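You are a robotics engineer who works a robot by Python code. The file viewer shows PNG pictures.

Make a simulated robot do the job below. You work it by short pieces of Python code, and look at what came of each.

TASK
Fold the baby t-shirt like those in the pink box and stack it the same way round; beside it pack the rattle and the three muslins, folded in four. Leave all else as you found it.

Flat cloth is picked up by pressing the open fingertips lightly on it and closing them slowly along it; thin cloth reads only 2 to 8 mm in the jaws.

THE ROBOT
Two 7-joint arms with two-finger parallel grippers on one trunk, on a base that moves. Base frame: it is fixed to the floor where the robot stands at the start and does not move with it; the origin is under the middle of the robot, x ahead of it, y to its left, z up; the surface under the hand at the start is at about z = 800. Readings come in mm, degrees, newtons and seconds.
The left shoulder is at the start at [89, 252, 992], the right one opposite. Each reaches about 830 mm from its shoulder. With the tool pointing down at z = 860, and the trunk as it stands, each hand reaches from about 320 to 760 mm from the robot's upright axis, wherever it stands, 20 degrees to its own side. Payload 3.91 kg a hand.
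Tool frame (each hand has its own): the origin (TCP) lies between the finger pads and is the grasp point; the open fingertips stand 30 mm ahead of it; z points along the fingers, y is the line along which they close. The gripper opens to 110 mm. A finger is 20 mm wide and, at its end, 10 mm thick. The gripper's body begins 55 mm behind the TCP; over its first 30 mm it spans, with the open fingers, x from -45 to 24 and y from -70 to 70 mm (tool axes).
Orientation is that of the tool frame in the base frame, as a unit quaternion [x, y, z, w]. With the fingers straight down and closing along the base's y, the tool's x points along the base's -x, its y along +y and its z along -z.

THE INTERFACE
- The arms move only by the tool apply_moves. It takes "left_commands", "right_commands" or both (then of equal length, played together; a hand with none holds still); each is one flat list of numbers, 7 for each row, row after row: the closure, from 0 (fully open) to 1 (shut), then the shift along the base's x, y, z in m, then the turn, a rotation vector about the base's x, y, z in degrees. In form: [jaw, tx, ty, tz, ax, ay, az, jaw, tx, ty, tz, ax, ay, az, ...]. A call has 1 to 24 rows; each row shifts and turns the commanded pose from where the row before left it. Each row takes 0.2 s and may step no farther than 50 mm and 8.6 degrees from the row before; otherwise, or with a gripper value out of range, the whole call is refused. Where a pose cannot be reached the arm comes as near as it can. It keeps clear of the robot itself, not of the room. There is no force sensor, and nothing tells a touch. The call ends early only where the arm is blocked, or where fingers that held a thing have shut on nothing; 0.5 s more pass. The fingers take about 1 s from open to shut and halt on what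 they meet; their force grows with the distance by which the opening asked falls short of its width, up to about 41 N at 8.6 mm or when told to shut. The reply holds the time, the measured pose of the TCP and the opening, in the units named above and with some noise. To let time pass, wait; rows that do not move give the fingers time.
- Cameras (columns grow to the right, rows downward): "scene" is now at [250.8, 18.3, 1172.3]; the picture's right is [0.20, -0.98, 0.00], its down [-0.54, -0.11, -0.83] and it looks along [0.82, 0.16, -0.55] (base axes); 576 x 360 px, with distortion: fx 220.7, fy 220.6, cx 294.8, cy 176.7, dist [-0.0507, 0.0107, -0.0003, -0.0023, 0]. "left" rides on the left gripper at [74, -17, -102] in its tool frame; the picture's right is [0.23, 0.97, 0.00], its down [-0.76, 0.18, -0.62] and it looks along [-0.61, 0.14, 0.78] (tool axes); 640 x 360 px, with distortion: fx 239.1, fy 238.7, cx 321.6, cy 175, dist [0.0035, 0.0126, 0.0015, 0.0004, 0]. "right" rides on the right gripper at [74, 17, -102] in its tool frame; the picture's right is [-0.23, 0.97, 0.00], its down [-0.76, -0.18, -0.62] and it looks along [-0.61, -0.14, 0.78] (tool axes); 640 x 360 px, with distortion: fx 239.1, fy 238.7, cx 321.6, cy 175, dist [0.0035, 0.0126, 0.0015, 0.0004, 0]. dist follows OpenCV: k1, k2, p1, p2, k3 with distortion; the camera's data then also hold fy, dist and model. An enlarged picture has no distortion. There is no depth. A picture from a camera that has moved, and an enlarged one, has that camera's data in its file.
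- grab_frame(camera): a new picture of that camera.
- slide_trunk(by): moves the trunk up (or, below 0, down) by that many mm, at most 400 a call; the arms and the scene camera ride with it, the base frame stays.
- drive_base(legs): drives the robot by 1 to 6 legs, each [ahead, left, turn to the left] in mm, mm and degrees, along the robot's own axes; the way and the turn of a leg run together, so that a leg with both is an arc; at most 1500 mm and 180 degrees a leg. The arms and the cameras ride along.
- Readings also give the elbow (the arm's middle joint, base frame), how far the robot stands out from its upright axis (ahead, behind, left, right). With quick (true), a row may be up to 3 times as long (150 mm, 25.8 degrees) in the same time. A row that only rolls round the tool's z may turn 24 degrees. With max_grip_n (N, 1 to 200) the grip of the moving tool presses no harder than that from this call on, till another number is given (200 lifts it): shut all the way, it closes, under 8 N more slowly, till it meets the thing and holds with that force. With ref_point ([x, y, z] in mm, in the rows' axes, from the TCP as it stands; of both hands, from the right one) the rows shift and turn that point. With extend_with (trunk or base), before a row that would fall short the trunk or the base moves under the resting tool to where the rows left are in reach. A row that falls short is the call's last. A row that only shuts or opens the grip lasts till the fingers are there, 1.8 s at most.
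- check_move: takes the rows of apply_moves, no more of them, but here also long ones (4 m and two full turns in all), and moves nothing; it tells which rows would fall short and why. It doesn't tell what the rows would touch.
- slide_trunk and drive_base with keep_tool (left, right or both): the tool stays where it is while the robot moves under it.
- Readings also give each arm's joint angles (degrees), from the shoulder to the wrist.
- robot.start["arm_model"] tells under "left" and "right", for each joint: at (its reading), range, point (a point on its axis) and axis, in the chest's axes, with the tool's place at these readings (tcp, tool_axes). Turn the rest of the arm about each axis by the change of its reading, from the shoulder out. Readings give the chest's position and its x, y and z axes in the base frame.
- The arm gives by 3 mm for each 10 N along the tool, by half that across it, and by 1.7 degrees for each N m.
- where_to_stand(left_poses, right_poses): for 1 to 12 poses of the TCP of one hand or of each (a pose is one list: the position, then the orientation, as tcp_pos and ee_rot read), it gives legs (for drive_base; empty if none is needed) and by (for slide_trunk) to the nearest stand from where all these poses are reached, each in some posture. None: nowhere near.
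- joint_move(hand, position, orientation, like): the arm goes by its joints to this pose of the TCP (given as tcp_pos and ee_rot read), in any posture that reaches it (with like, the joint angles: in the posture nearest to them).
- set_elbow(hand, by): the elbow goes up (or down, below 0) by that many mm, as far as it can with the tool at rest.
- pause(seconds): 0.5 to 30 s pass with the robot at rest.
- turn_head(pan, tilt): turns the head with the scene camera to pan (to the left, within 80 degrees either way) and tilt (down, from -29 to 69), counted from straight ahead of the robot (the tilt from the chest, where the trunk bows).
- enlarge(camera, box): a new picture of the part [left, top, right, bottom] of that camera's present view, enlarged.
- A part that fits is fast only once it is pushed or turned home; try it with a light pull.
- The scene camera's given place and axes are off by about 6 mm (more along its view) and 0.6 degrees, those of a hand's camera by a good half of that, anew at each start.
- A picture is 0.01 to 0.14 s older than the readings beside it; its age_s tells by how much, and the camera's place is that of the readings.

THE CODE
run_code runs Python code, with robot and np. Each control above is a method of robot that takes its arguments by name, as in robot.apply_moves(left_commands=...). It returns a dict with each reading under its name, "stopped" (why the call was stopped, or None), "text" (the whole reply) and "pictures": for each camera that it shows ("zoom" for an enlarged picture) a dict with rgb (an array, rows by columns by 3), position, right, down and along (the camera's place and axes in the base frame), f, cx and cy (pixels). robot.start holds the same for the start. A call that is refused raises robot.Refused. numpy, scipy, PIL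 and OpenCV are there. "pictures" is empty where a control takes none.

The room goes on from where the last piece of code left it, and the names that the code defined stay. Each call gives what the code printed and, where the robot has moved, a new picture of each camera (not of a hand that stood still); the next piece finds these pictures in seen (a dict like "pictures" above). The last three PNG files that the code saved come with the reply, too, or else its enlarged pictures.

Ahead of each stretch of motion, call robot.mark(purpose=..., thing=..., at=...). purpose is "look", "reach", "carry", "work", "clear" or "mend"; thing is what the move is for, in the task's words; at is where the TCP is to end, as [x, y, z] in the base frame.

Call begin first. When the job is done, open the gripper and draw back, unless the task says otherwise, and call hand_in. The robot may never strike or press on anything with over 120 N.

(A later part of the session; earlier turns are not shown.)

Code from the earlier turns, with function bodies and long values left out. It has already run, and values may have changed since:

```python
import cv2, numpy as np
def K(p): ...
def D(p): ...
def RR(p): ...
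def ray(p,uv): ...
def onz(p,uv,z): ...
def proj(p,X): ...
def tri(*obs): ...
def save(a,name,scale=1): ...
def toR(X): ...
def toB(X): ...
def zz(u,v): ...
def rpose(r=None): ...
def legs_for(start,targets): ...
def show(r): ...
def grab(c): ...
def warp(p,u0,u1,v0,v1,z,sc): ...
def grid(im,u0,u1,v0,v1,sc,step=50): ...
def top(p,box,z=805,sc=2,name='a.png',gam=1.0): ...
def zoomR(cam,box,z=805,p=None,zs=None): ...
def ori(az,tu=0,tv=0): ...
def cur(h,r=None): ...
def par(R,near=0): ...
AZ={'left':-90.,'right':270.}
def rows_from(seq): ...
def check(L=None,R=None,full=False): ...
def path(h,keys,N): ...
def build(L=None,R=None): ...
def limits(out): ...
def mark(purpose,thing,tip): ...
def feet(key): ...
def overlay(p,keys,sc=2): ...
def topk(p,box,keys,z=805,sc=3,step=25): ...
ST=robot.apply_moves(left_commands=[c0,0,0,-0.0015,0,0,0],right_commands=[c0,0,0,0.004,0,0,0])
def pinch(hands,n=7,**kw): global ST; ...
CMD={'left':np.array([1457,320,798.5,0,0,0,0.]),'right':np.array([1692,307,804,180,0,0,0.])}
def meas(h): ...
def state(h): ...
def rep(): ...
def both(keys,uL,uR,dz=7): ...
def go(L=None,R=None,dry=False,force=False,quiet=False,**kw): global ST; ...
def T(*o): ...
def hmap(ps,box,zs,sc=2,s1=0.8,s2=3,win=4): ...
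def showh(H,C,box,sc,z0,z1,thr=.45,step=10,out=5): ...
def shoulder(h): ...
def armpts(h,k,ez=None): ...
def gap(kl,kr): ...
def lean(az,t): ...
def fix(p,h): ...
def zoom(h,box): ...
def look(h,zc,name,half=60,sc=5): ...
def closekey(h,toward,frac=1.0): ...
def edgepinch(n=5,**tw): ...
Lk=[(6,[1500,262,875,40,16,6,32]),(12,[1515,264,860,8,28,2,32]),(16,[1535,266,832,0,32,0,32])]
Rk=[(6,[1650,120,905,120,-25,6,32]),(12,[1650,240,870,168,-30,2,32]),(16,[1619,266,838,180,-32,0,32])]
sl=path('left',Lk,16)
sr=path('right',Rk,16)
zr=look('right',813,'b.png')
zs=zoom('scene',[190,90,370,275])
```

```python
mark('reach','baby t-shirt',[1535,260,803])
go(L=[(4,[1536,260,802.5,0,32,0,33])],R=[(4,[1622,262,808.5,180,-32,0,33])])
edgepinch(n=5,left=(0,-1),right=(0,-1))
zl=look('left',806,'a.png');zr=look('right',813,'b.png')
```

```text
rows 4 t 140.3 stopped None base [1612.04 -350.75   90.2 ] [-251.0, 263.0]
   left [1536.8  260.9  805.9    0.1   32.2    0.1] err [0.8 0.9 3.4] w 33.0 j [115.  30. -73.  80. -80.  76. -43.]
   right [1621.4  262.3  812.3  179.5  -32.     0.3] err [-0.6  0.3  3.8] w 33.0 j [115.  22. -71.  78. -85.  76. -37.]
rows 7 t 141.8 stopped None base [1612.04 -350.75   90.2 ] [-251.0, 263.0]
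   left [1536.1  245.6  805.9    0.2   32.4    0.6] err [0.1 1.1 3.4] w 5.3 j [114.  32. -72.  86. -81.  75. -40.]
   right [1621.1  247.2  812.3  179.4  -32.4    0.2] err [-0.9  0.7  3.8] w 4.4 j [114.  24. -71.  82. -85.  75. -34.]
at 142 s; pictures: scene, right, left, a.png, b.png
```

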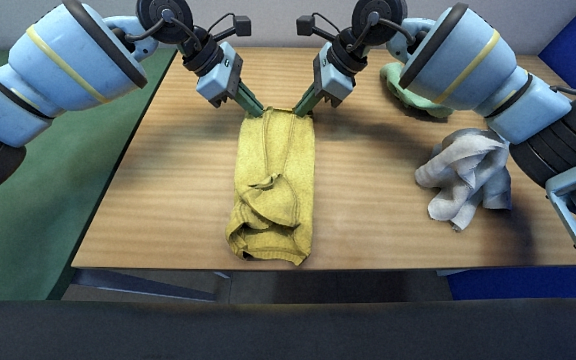

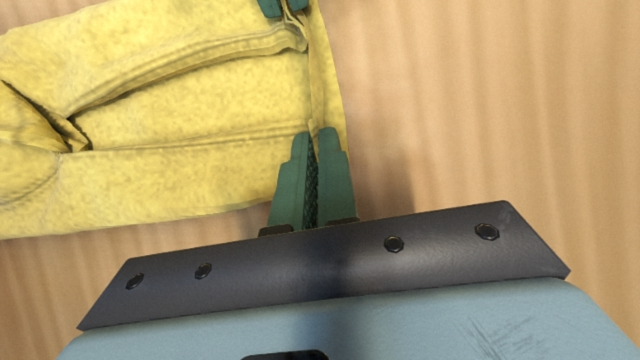

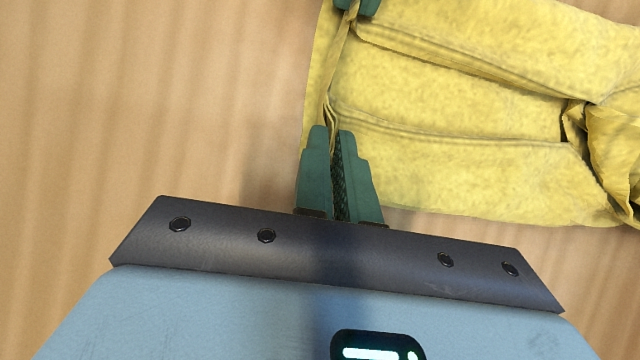

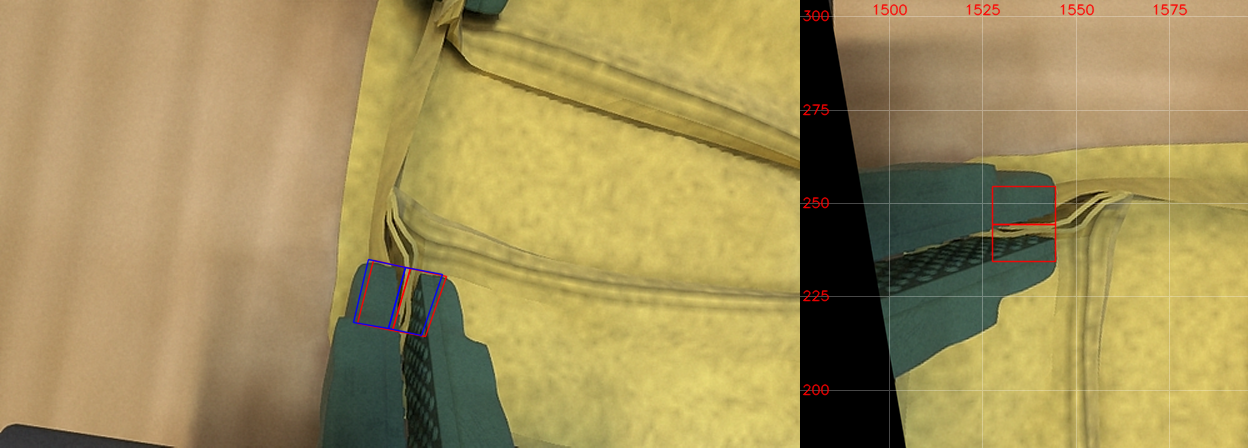

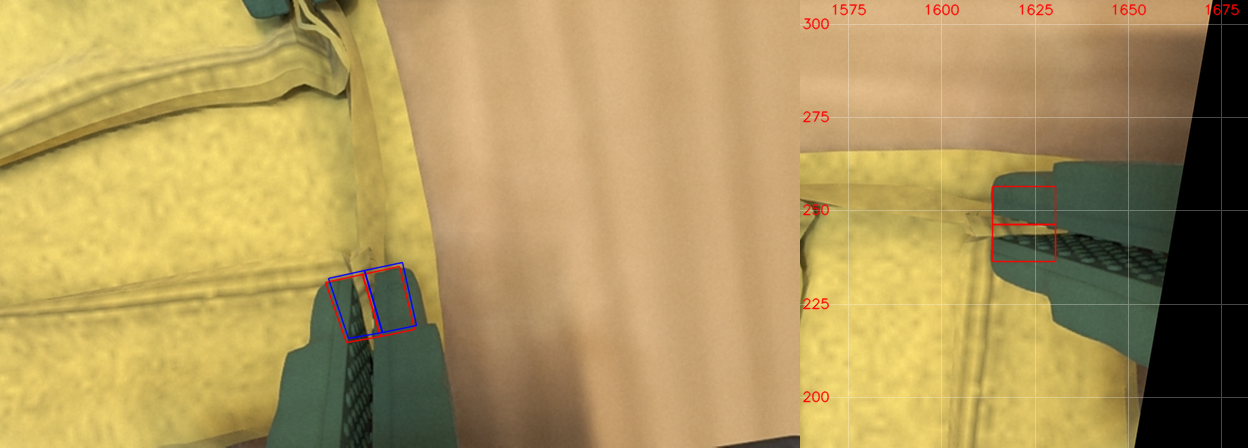

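```python
def pair(keys,uL,uR,dz=6.5,dv=0):
    return dict(L=[(n,[uL,v,z,0,tu,tv,w]) for n,v,z,tu,tv,w in keys],R=[(n,[uR,v+dv,z+dz,180,-tu,tv,w]) for n,v,z,tu,tv,w in keys])
mark('work','baby t-shirt',[1535,-2,826])
go(**pair([(4,218,868,32,0,0),(9,140,918,32,3,0),(14,50,892,32,4,0),(19,-4,828,32,2,0)],1535,1620))
zl=zoom('left',[200,0,560,240]);zr=zoom('right',[100,0,460,240])
zs=zoom('scene',[190,120,370,280])
save(np.hstack([top(zs,(1470,1690,-70,200),z=815,sc=2.6,name=None),topk(zl,(1470,1690,-70,200),[state('left')],z=815,sc=2.6),topk(zr,(1470,1690,-70,200),[state('right')],z=822,sc=2.6)]),'a.png')
```

```text
rows 19 t 146.1 stopped None base [1612.04 -350.75   90.2 ] [-251.0, 263.0]
   left [1535.8   -3.7  829.     0.    32.3    2.1] err [0.8 0.3 1. ] w 3.3 j [116.  52. -74. 143. -90.  68.   1.]
   right [1619.9   -4.1  835.4  179.7  -31.9    2. ] err [-0.1 -0.1  0.9] w 4.2 j [116.  36. -74. 139. -96.  72.  13.]
at 147 s; pictures: scene, right, left, a.png
```

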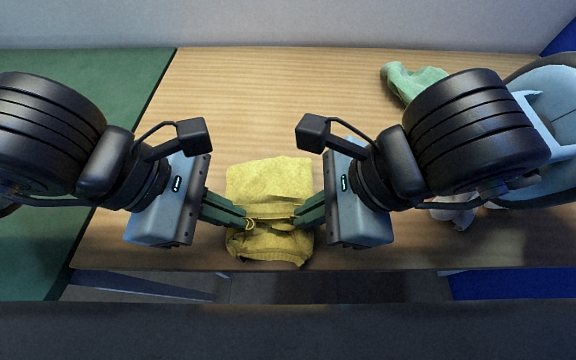

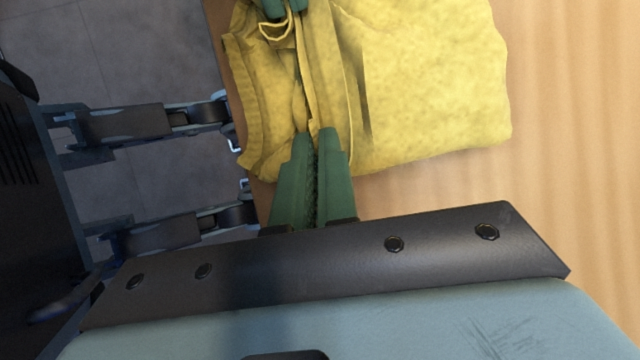

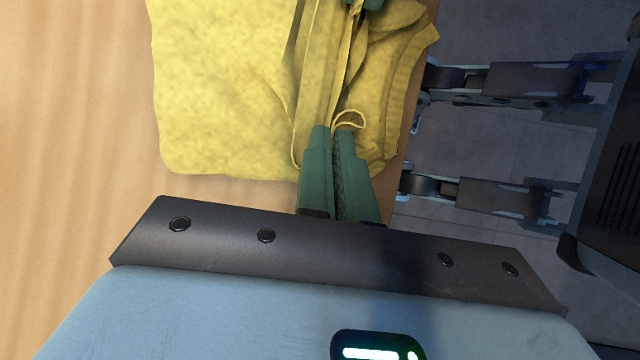

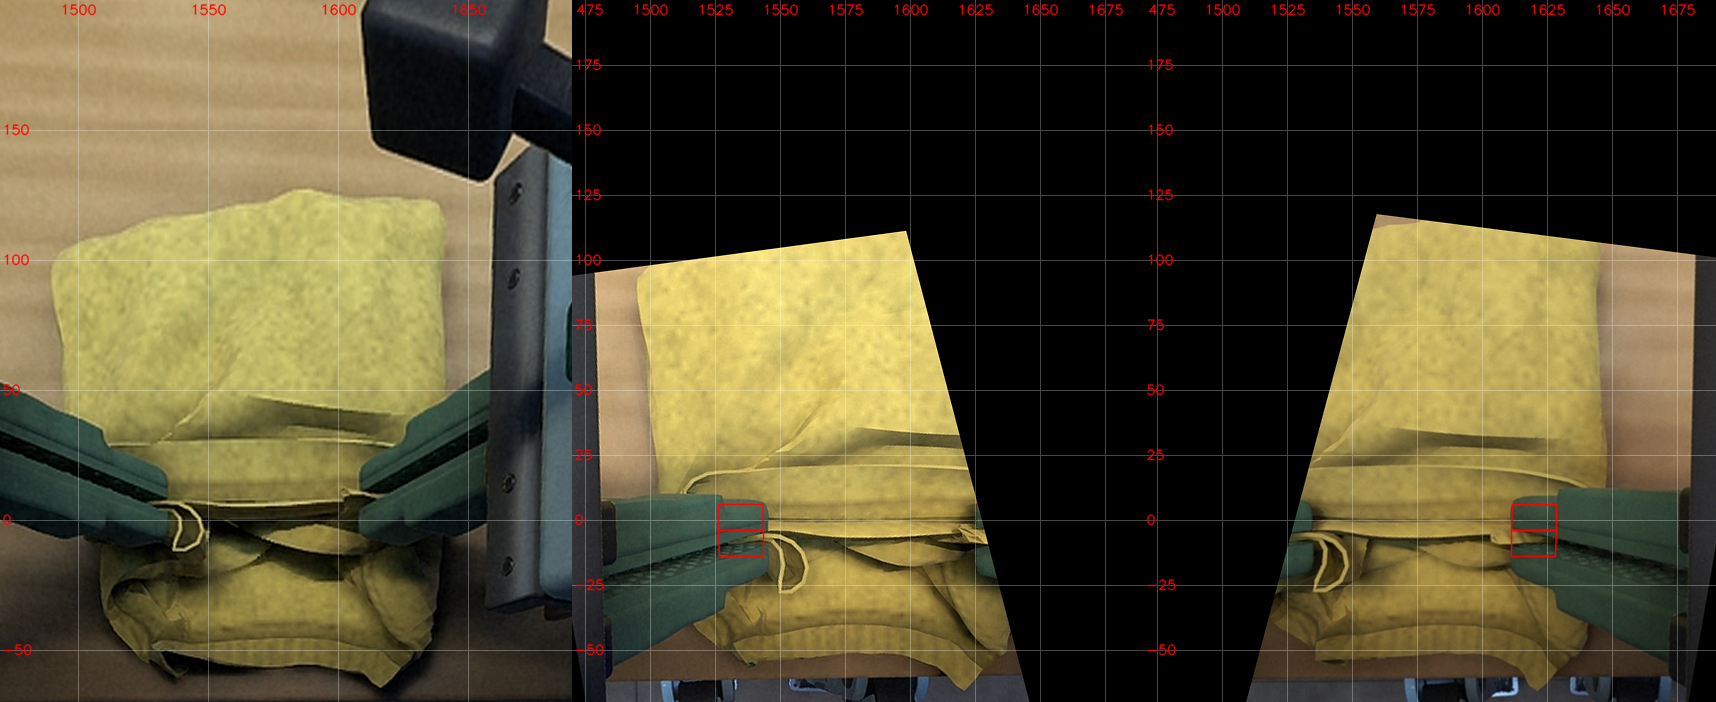

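```python
mark('work','baby t-shirt',[1535,-55,822])
L=[(3,[1535,-6,826,0,32,0,0]),(6,[1535,2,829,0,32,0,44]),(7,[1535,2,825,0,32,-1,44]),(13,[1535,-62,818,0,32,-17,44]),(16,[1520,-66,860,0,30,-18,40])]
R=[(3,[1620,-18,832,180,-32,0,0]),(6,[1620,-6,835,180,-32,0,44]),(7,[1620,-6,831,180,-32,-1,44]),(13,[1620,-66,824,180,-32,-17,44]),(16,[1635,-70,866,180,-30,-18,40])]
go(L=L,R=R)
zs=zoom('scene',[190,120,370,280]);save(np.clip((zs['rgb']/255.)**0.8*255,0,255),'a.png',2)
```

```text
rows 16 t 150.7 stopped None base [1612.04 -350.75   90.2 ] [-251.0, 263.0]
   left [1520.2  -65.9  860.8    0.5   30.1  -17.8] err [0.2 0.1 0.8] w 40.7 j [118.  52. -70. 141. -64.  73.  -2.]
   right [1635.3  -69.3  867.2  179.4  -30.   -18.1] err [0.3 0.7 1.2] w 41.6 j [117.  36. -68. 138. -71.  73.  12.]
at 151 s; pictures: scene, right, left, a.png
```

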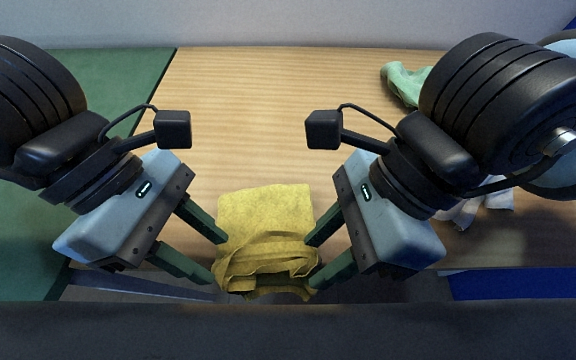

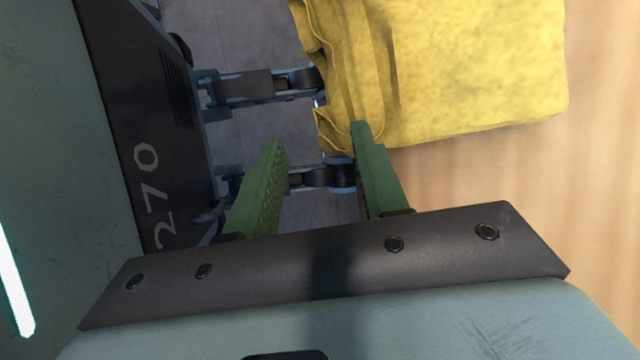

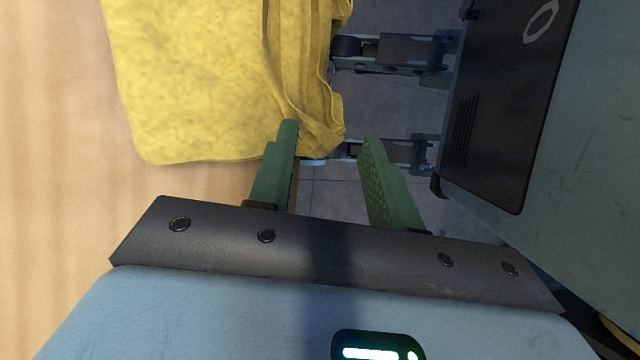

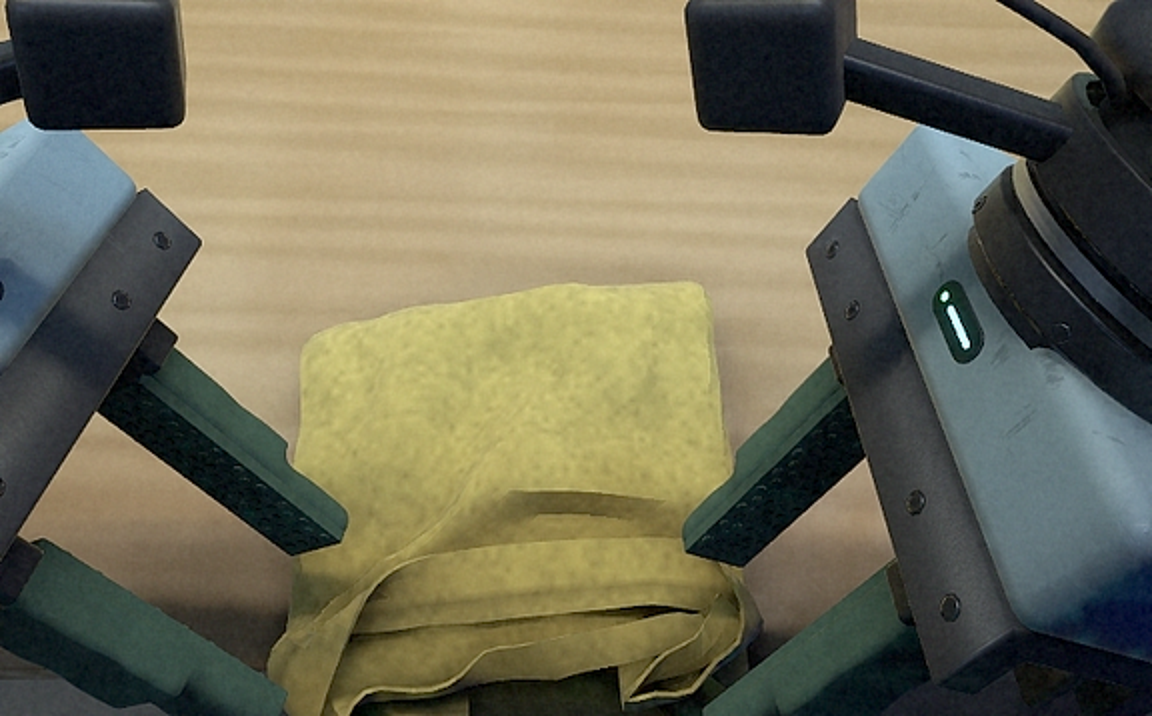

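```python
mark('reach','baby t-shirt',[1530,42,842])
go(L=[(5,[1525,0,868,0,32,-6,36]),(9,[1529,42,842,0,32,0,36])],R=[(5,[1622,5,874,180,-32,-6,36]),(9,[1613,52,848,180,-32,0,36])])
zl=zoom('left',[200,0,560,240]);zr=zoom('right',[100,0,460,240])
zs=zoom('scene',[190,150,370,305])
save(np.hstack([top(zs,(1470,1690,-120,120),z=815,sc=2.6,name=None),topk(zl,(1470,1690,-120,120),[state('left')],z=810,sc=2.6),topk(zr,(1470,1690,-120,120),[state('right')],z=817,sc=2.6)]),'a.png')
```

```text
rows 9 t 153.2 stopped None base [1612.04 -350.75   90.2 ] [-251.0, 263.0]
   left [1529.5   42.9  842.7    0.    32.1    0.1] err [0.5 0.9 0.7] w 37.6 j [117.  50. -72. 133. -82.  70.  -9.]
   right [1612.9   53.2  849.3  179.7  -32.     0.2] err [-0.1  1.2  1.3] w 35.4 j [118.  34. -72. 126. -89.  72.   2.]
at 153 s; pictures: scene, right, left, a.png
```

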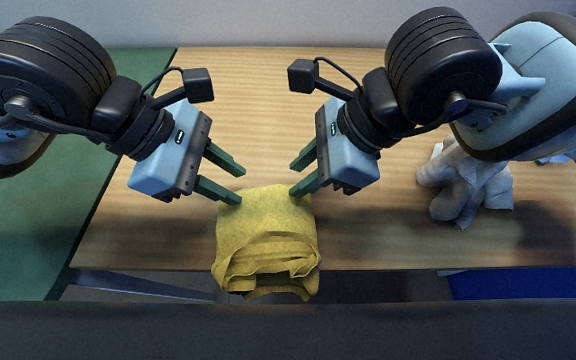

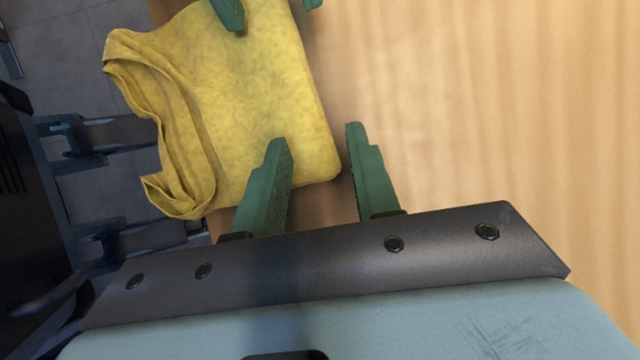

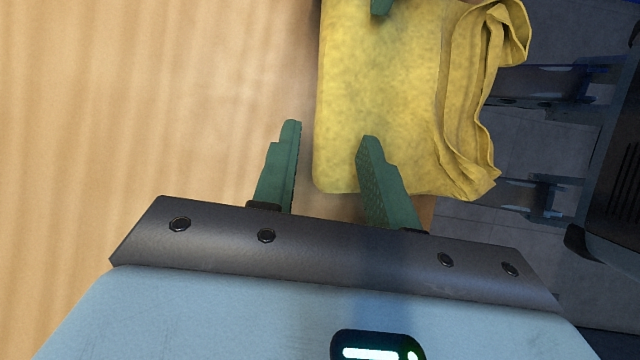

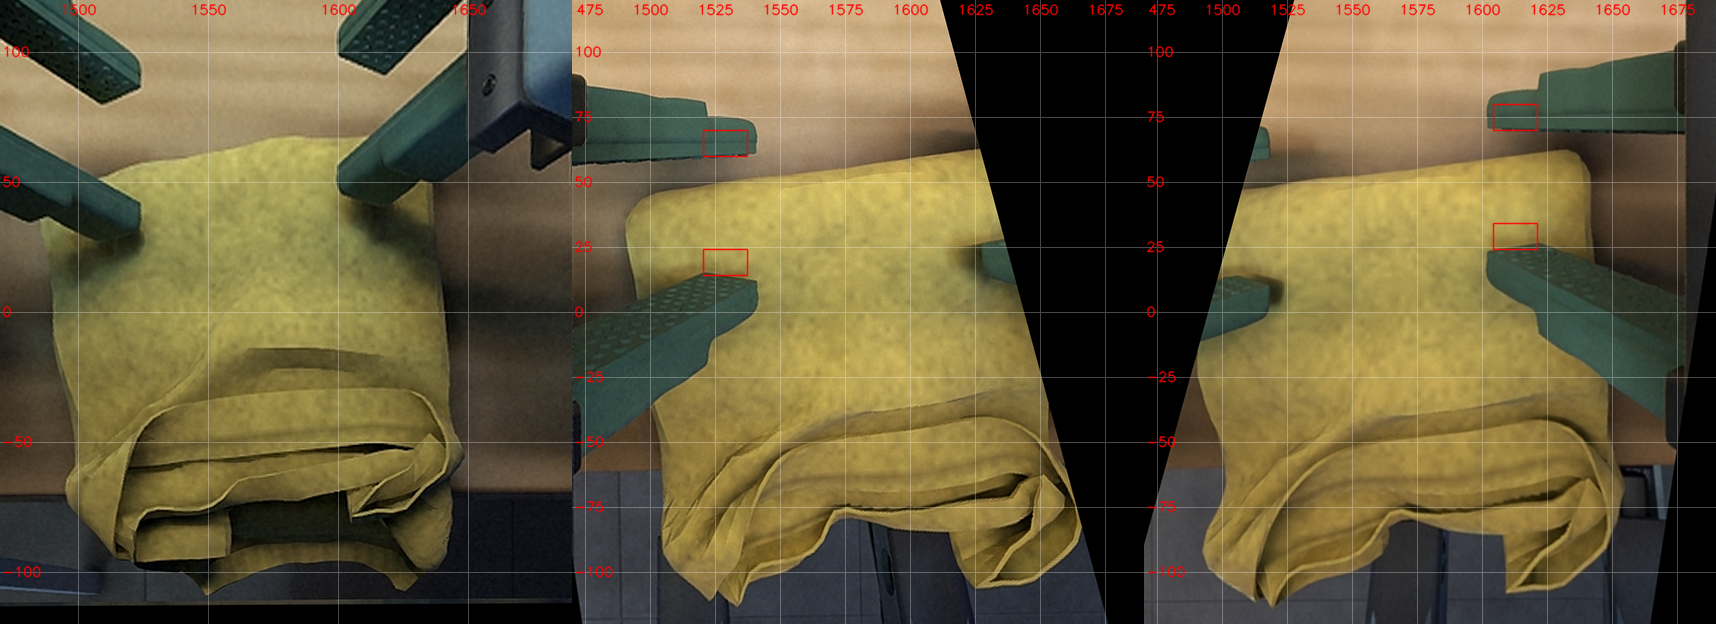

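```python
mark('reach','baby t-shirt',[1526,40,805])
go(L=[(4,[1526,40,804.5,0,32,0,36])],R=[(4,[1609,50,811,180,-32,0,36])])
edgepinch(n=5,left=(0,-1),right=(0,-1))
zl=look('left',808,'a.png');zr=look('right',815,'b.png')
```

```text
rows 4 t 154.4 stopped None base [1612.14 -350.73   90.2 ] [-251.0, 263.0]
   left [1527.2   41.2  810.3    0.1   32.4    0.1] err [1.2 1.2 5.8] w 37.4 j [113.  52. -74. 134. -87.  67. -10.]
   right [1609.4   50.8  814.2  179.5  -32.1    0.3] err [0.4 0.8 3.2] w 35.4 j [113.  35. -75. 127. -95.  70.   2.]
rows 7 t 156.4 stopped None base [1612.04 -350.75   90.2 ] [-251.0, 263.0]
   left [1527.    25.6  810.3    0.4   32.4    0.8] err [1.  2.6 5.8] w 6.2 j [112.  53. -74. 137. -89.  67.  -7.]
   right [1608.8   34.1  814.1  179.8  -32.4    0.1] err [-0.2  1.1  3.1] w 6.6 j [113.  35. -75. 130. -96.  70.   5.]
at 157 s; pictures: scene, right, left, a.png, b.png
```

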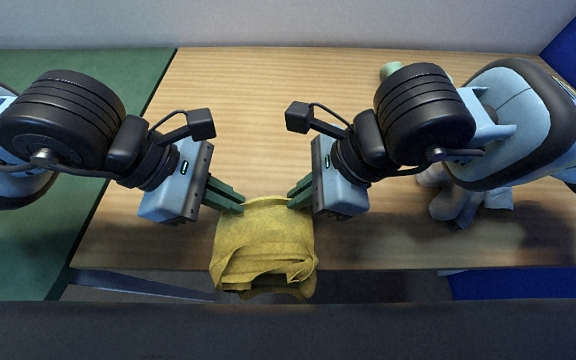

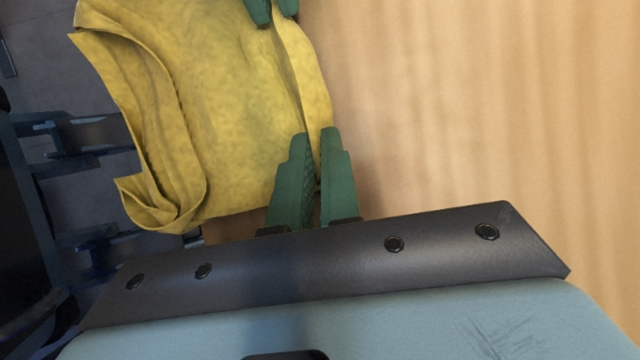

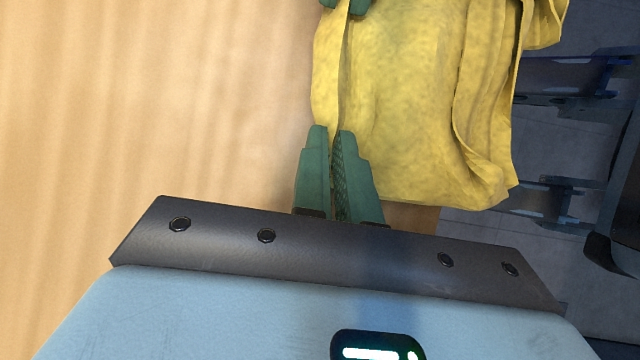

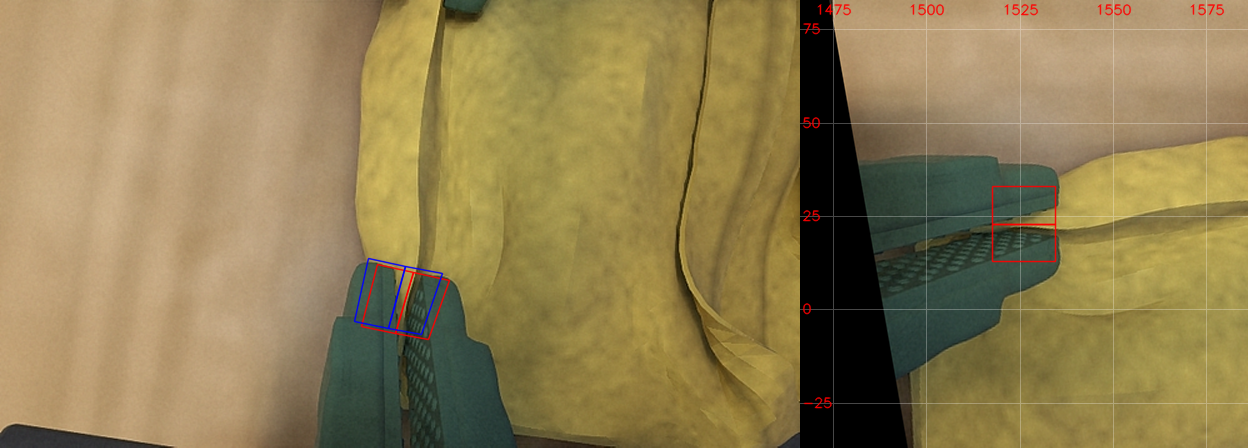

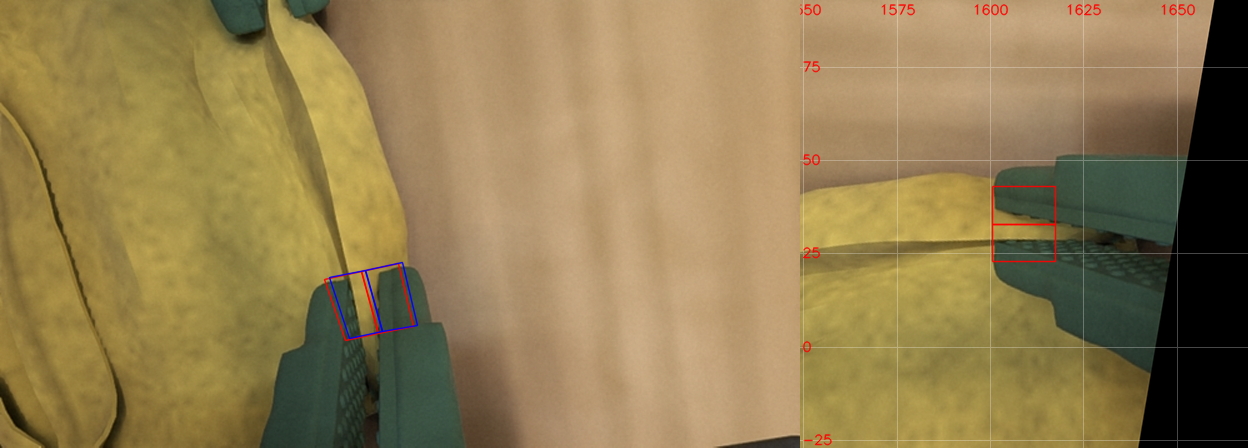

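```python
mark('carry','baby t-shirt',[1570,150,1050])
go(L=[(5,[1530,50,870,0,32,0,0]),(11,[1555,110,985,0,32,8,0]),(16,[1570,150,1050,0,32,12,0])],
   R=[(5,[1613,56,876,180,-32,0,0]),(11,[1638,112,991,180,-32,8,0]),(16,[1653,150,1056,180,-32,12,0])])
```

```text
rows 16 t 160.3 stopped None base [1612.04 -350.75   90.2 ] [-251.0, 263.0]
   left [1571.3  150.1 1050.6    0.2   32.1   12. ] err [1.3 0.1 0.6] w 4.4 j [140.  32. -64. 102. -74.  85. -14.]
   right [1653.9  150.6 1057.5  179.7  -32.1   12.1] err [0.9 0.6 1.5] w 6.4 j [138.  31. -60. 102. -76.  88. -12.]
at 161 s; pictures: scene, right, left
```

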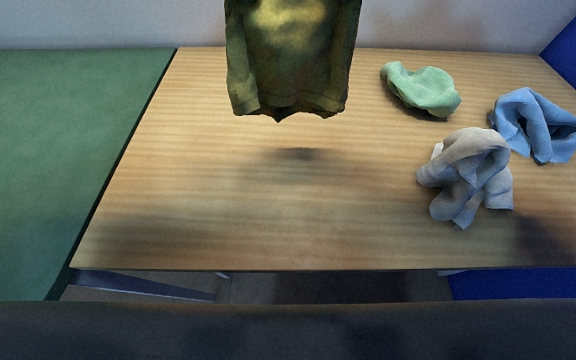

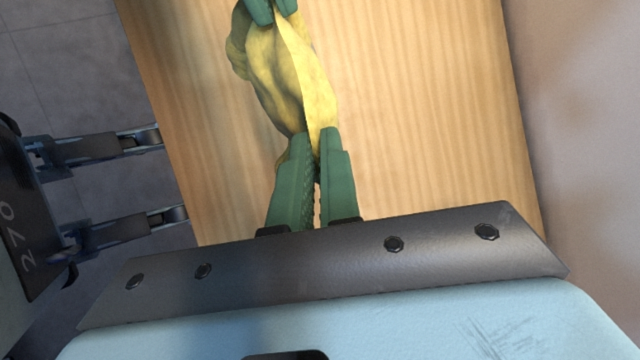

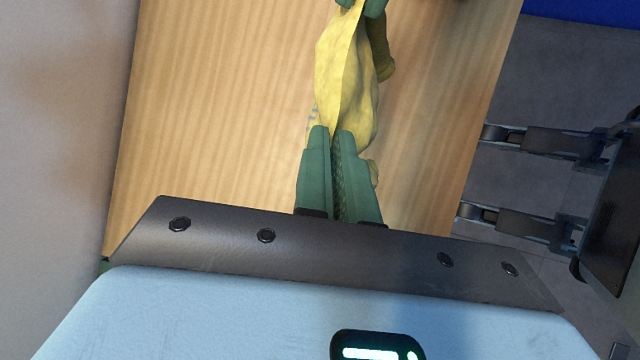

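```python
Zm=zoom('scene',[370,50,576,240]);Pm=grab('scene')
def drive(targets):
    global ST
    L=legs_for(rpose(),targets); h0=rpose()[2]
    ST=robot.drive_base(legs=L)
    for h in CMD: CMD[h]=None; AZ[h]+=rpose()[2]-h0
    rep(); 
    if ST['stopped']: print(ST['text'][:500])
mark('carry','baby t-shirt',[863,-15,1050])
drive([(1560,-490,90),(903,-515,90)])
```

```text
t 169.1 stopped None base [ 904.82 -514.61   89.7 ] [-251.0, 263.0]
   left [ 870.5  -13.4 1050.6   -0.4   32.3   11.8] err [0. 0. 0.] w 4.4 j [140.  32. -64. 102. -74.  85. -14.]
   right [ 953.1  -14.4 1057.4  179.   -32.    12.4] err [0. 0. 0.] w 6.4 j [138.  31. -60. 102. -76.  88. -12.]
at 169 s; pictures: scene, right, left, 231_zoom.png
```

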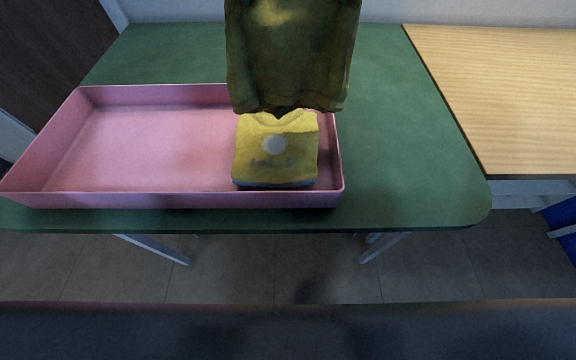

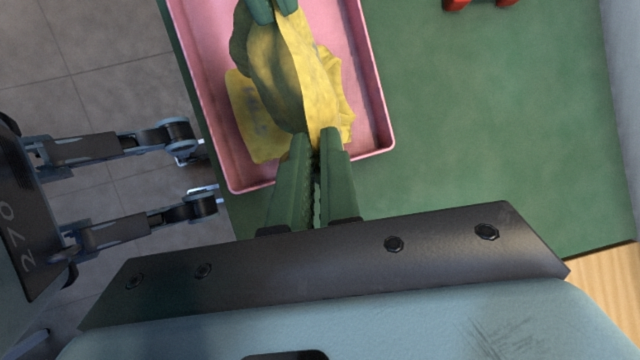

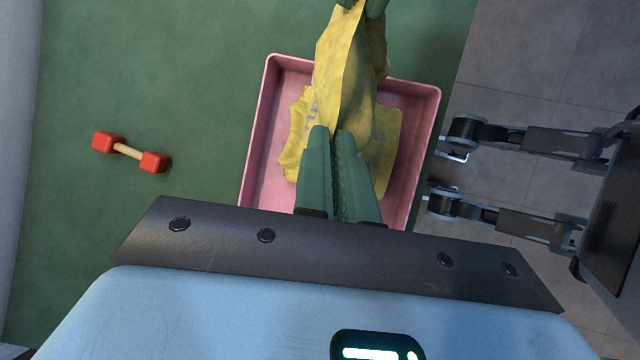

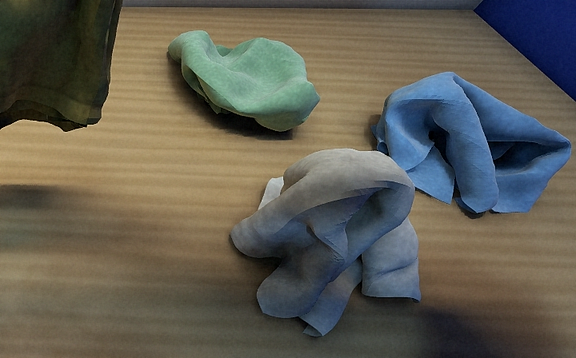

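```python
P7={k:fix(v,k) for k,v in seen.items()}
zs=zoom('scene',[200,60,380,220]);save(np.clip((zs['rgb']/255.)**0.7*255,0,255),'a.png',2)
zl=zoom('left',[220,30,460,240]);zr=zoom('right',[180,10,420,220])
box=(780,1030,-160,140)
save(np.hstack([top(zs,box,z=838,sc=2.2,name=None),topk(zl,box,[state('left')],z=836,sc=2.2),topk(zr,box,[state('right')],z=843,sc=2.2)]),'b.png')
print('rim corner near-right',*T((P7['scene'],(345,190),1),(P7['left'],(441,90),1)),*T((P7['scene'],(345,190),1),(P7['right'],(232,194),1)),*T((P7['left'],(441,90),1),(P7['right'],(232,194),1)))
print('rim corner far-right',*T((P7['left'],(270,54),1),(P7['right'],(394,149),1)))
print('stack corner',*T((P7['scene'],(318,179),1),(P7['right'],(255,163),1)),*T((P7['scene'],(318,179),1),(P7['left'],(402,112),1)))
top(P7['scene'],(440,1040,-200,450),z=855,sc=1.6,name='c.png')
```

```text
rim corner near-right [ 980.81 -134.15  861.01] [1.2 1.2] [ 980.7  -137.76  866.44] [2.5 2.5] [ 983.7  -138.37  857.38] [2.9 2.9]
rim corner far-right [985.21 113.4  840.21] [0.8 0.8]
stack corner [ 947.07 -101.04  836.2 ] [1.9 1.9] [947.35 -97.83 832.16] [1.6 1.6]
at 173 s; pictures: a.png, b.png, c.png
```

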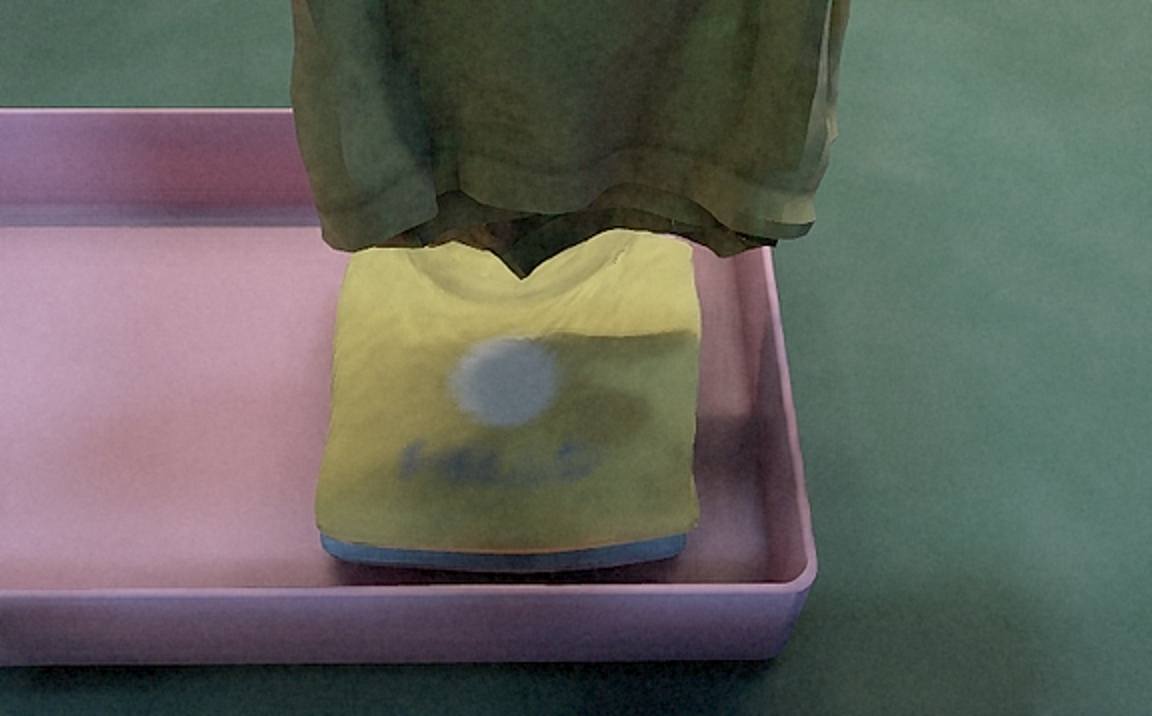

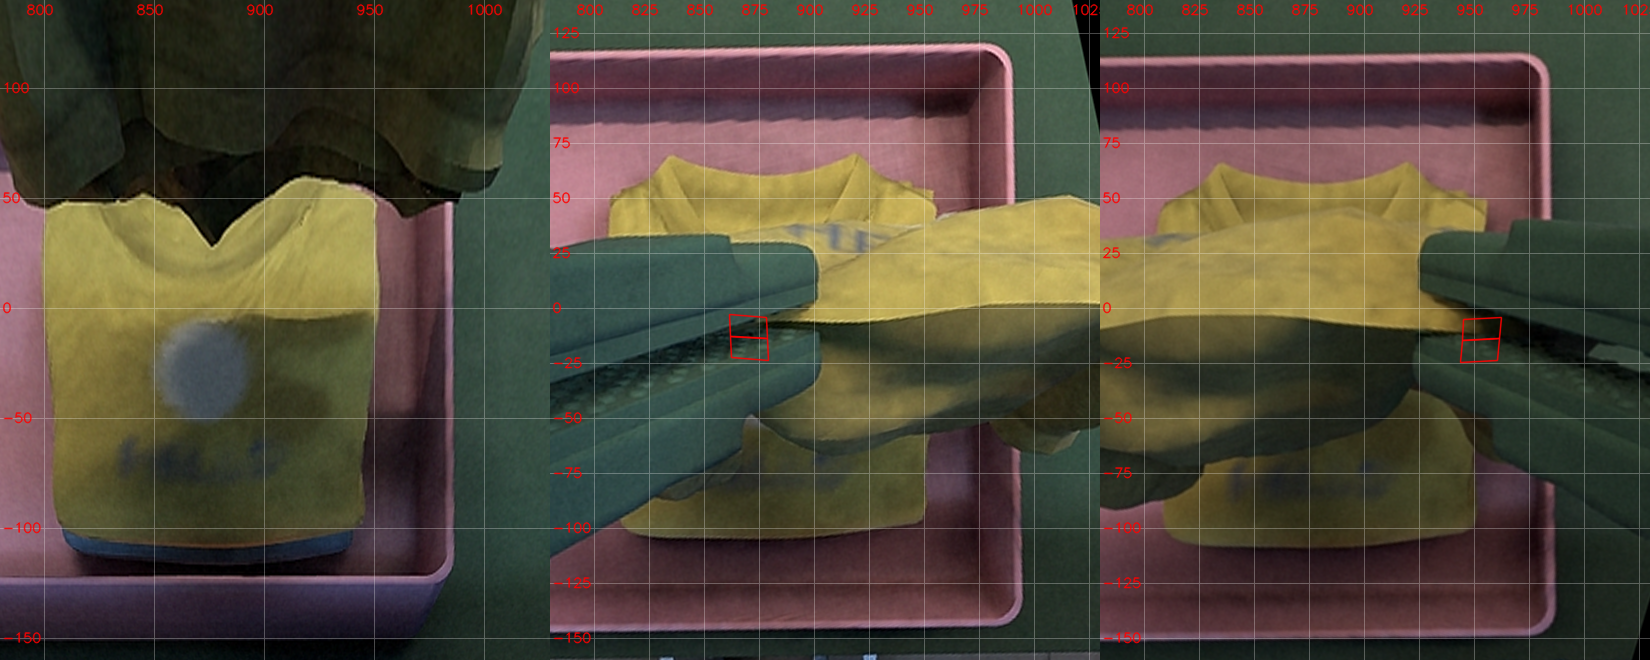

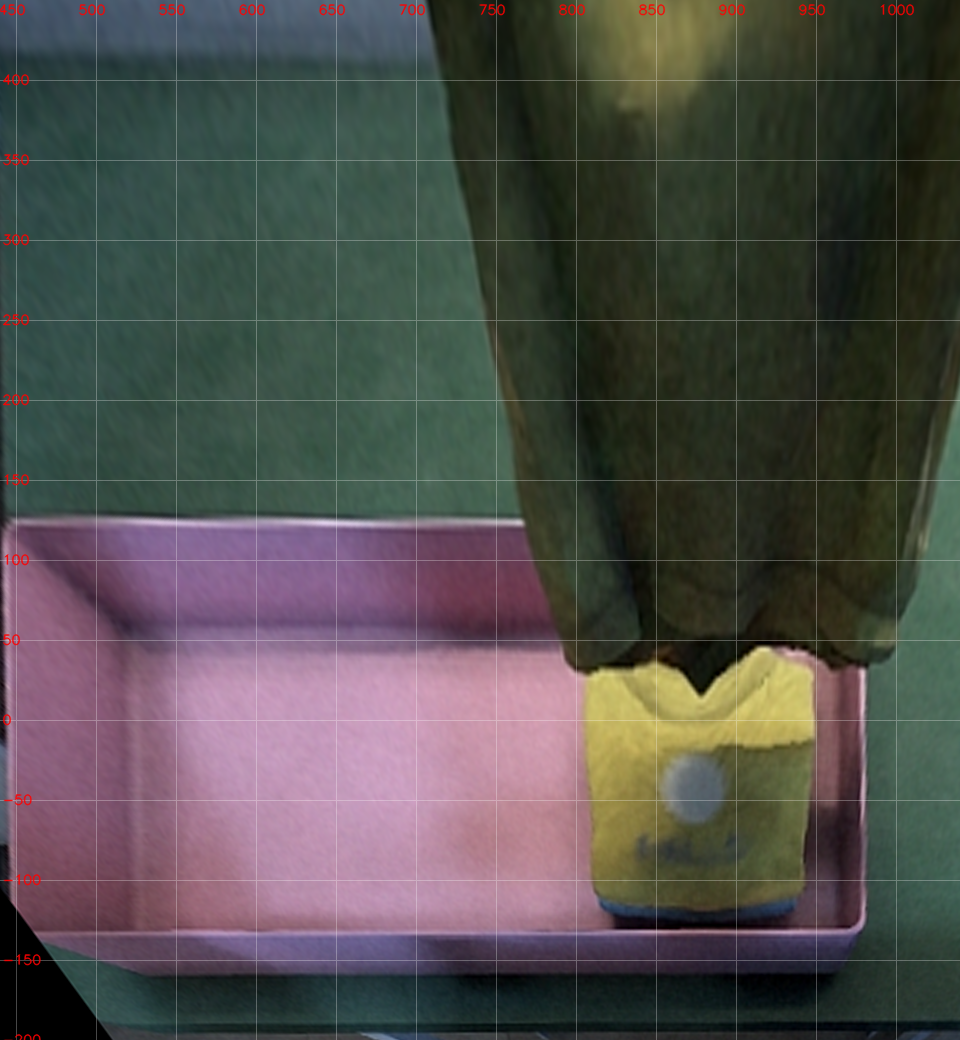

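```python
mark('carry','baby t-shirt',[843,-86,851])
go(**pair([(7,88,1030,32,18,0),(10,88,988,32,22,0),(13,55,955,32,24,0),(17,0,905,32,24,0),(21,-55,866,32,22,0),(24,-84,852,32,20,0)],844,927))
zs=zoom('scene',[200,60,380,220]);save(np.clip((zs['rgb']/255.)**0.8*255,0,255),'a.png',2)
zl=zoom('left',[80,0,440,240]);zr=zoom('right',[200,0,560,240])
box=(780,1030,-160,140)
save(np.hstack([top(zs,box,z=850,sc=2.2,name=None),topk(zl,box,[state('left')],z=848,sc=2.2),topk(zr,box,[state('right')],z=855,sc=2.2)]),'b.png')
```

```text
rows 24 t 177.8 stopped None base [ 904.62 -514.65   89.7 ] [-251.0, 263.0]
   left [843.3 -84.  852.8  -0.   32.2  20.2] err [-0.7  0.   0.8] w 4.2 j [ 119.   48.  -74.  139. -106.   69.    3.]
   right [925.9 -84.2 857.8 179.8 -31.9  20.1] err [-1.1 -0.2 -0.7] w 6.4 j [ 119.   38.  -74.  136. -110.   73.    8.]
at 179 s; pictures: scene, right, left, a.png, b.png
```

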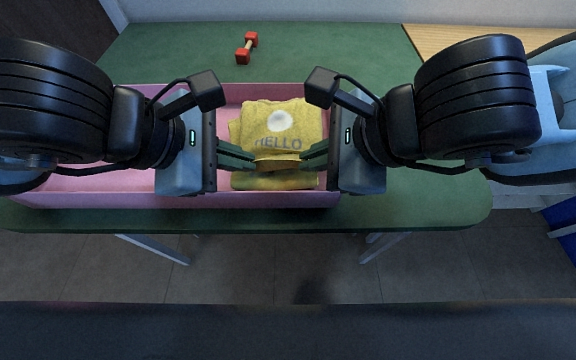

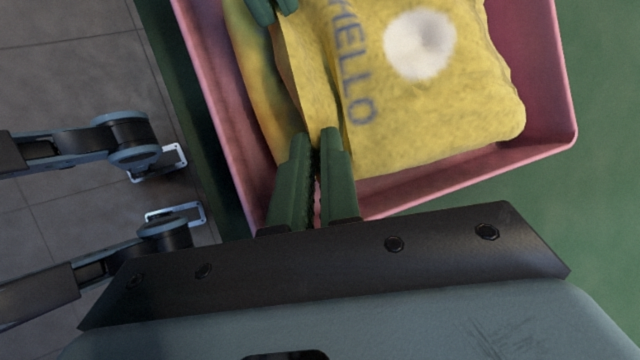

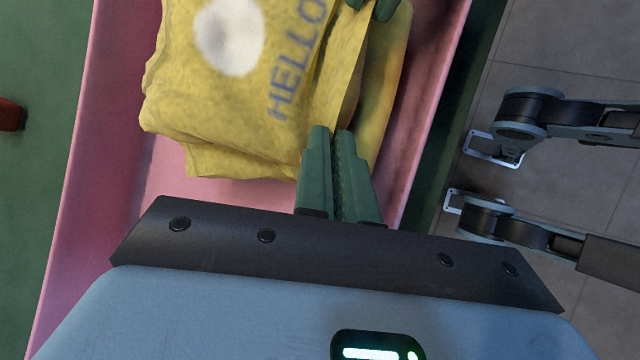

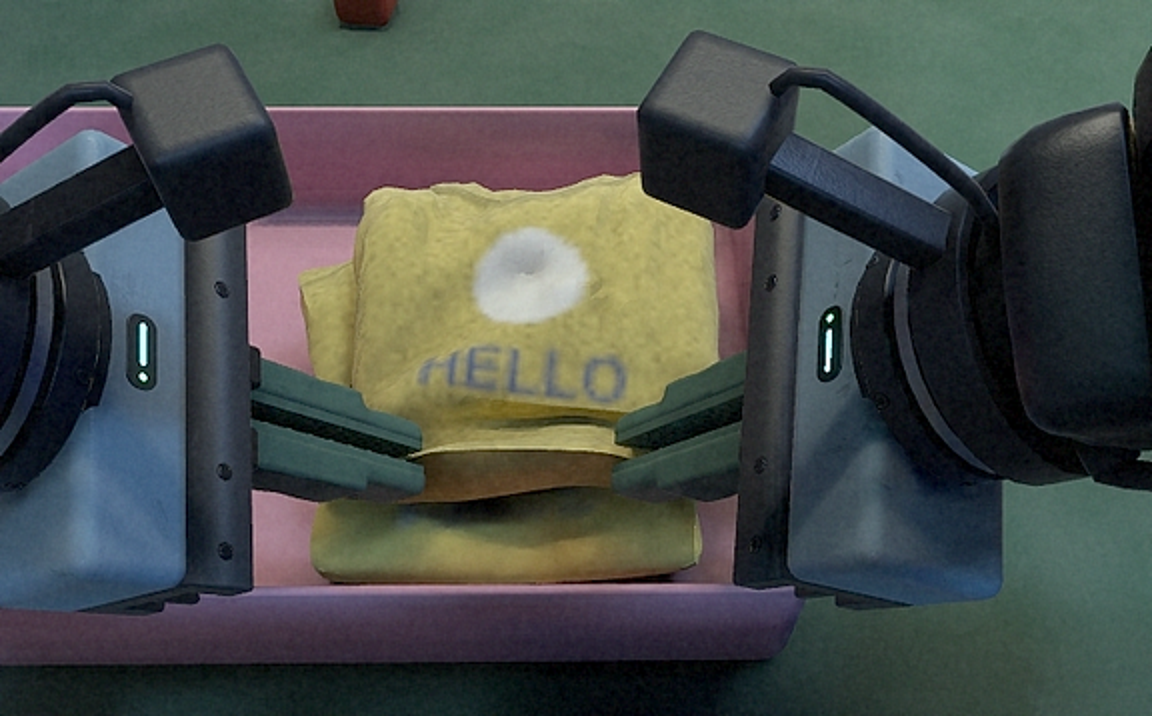

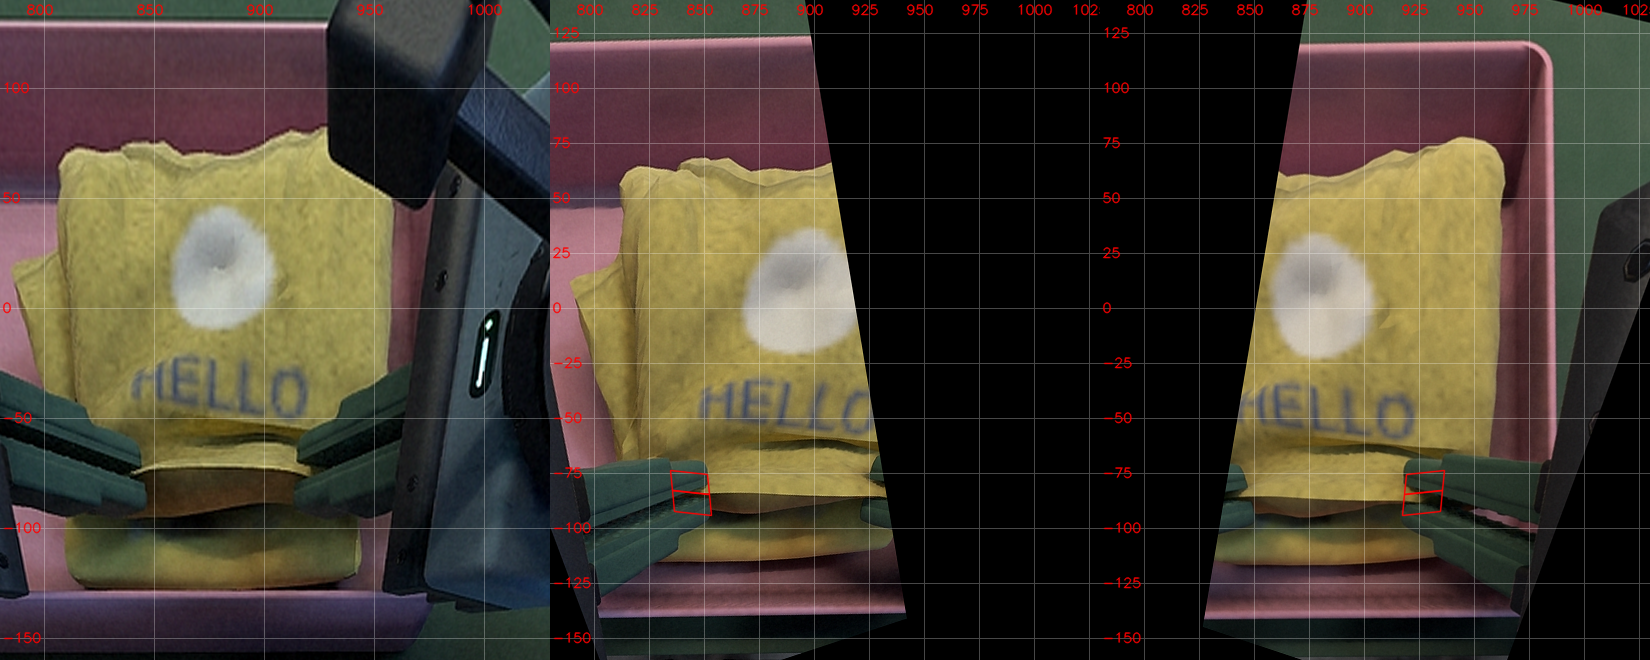

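```python
a=zoom('left',[110,0,330,200]);b=zoom('right',[380,0,600,200]);c=zoom('scene',[222,88,332,195])
save(a['rgb'],'a.png',2);save(b['rgb'],'b.png',2);save(c['rgb'],'c.png',2)
print('dot',*T((fix(seen['left'],'left'),(229,33),1),(fix(seen['right'],'right'),(418,43),1)),*T((seen['scene'],(283,103),1),(fix(seen['right'],'right'),(418,43),1)))
```

```text
dot [886.09 -11.34 872.19] [0.8 0.8] [899.63 -52.98 937.52] [9.3 9.3]
at 179 s; pictures: a.png, b.png, c.png
```

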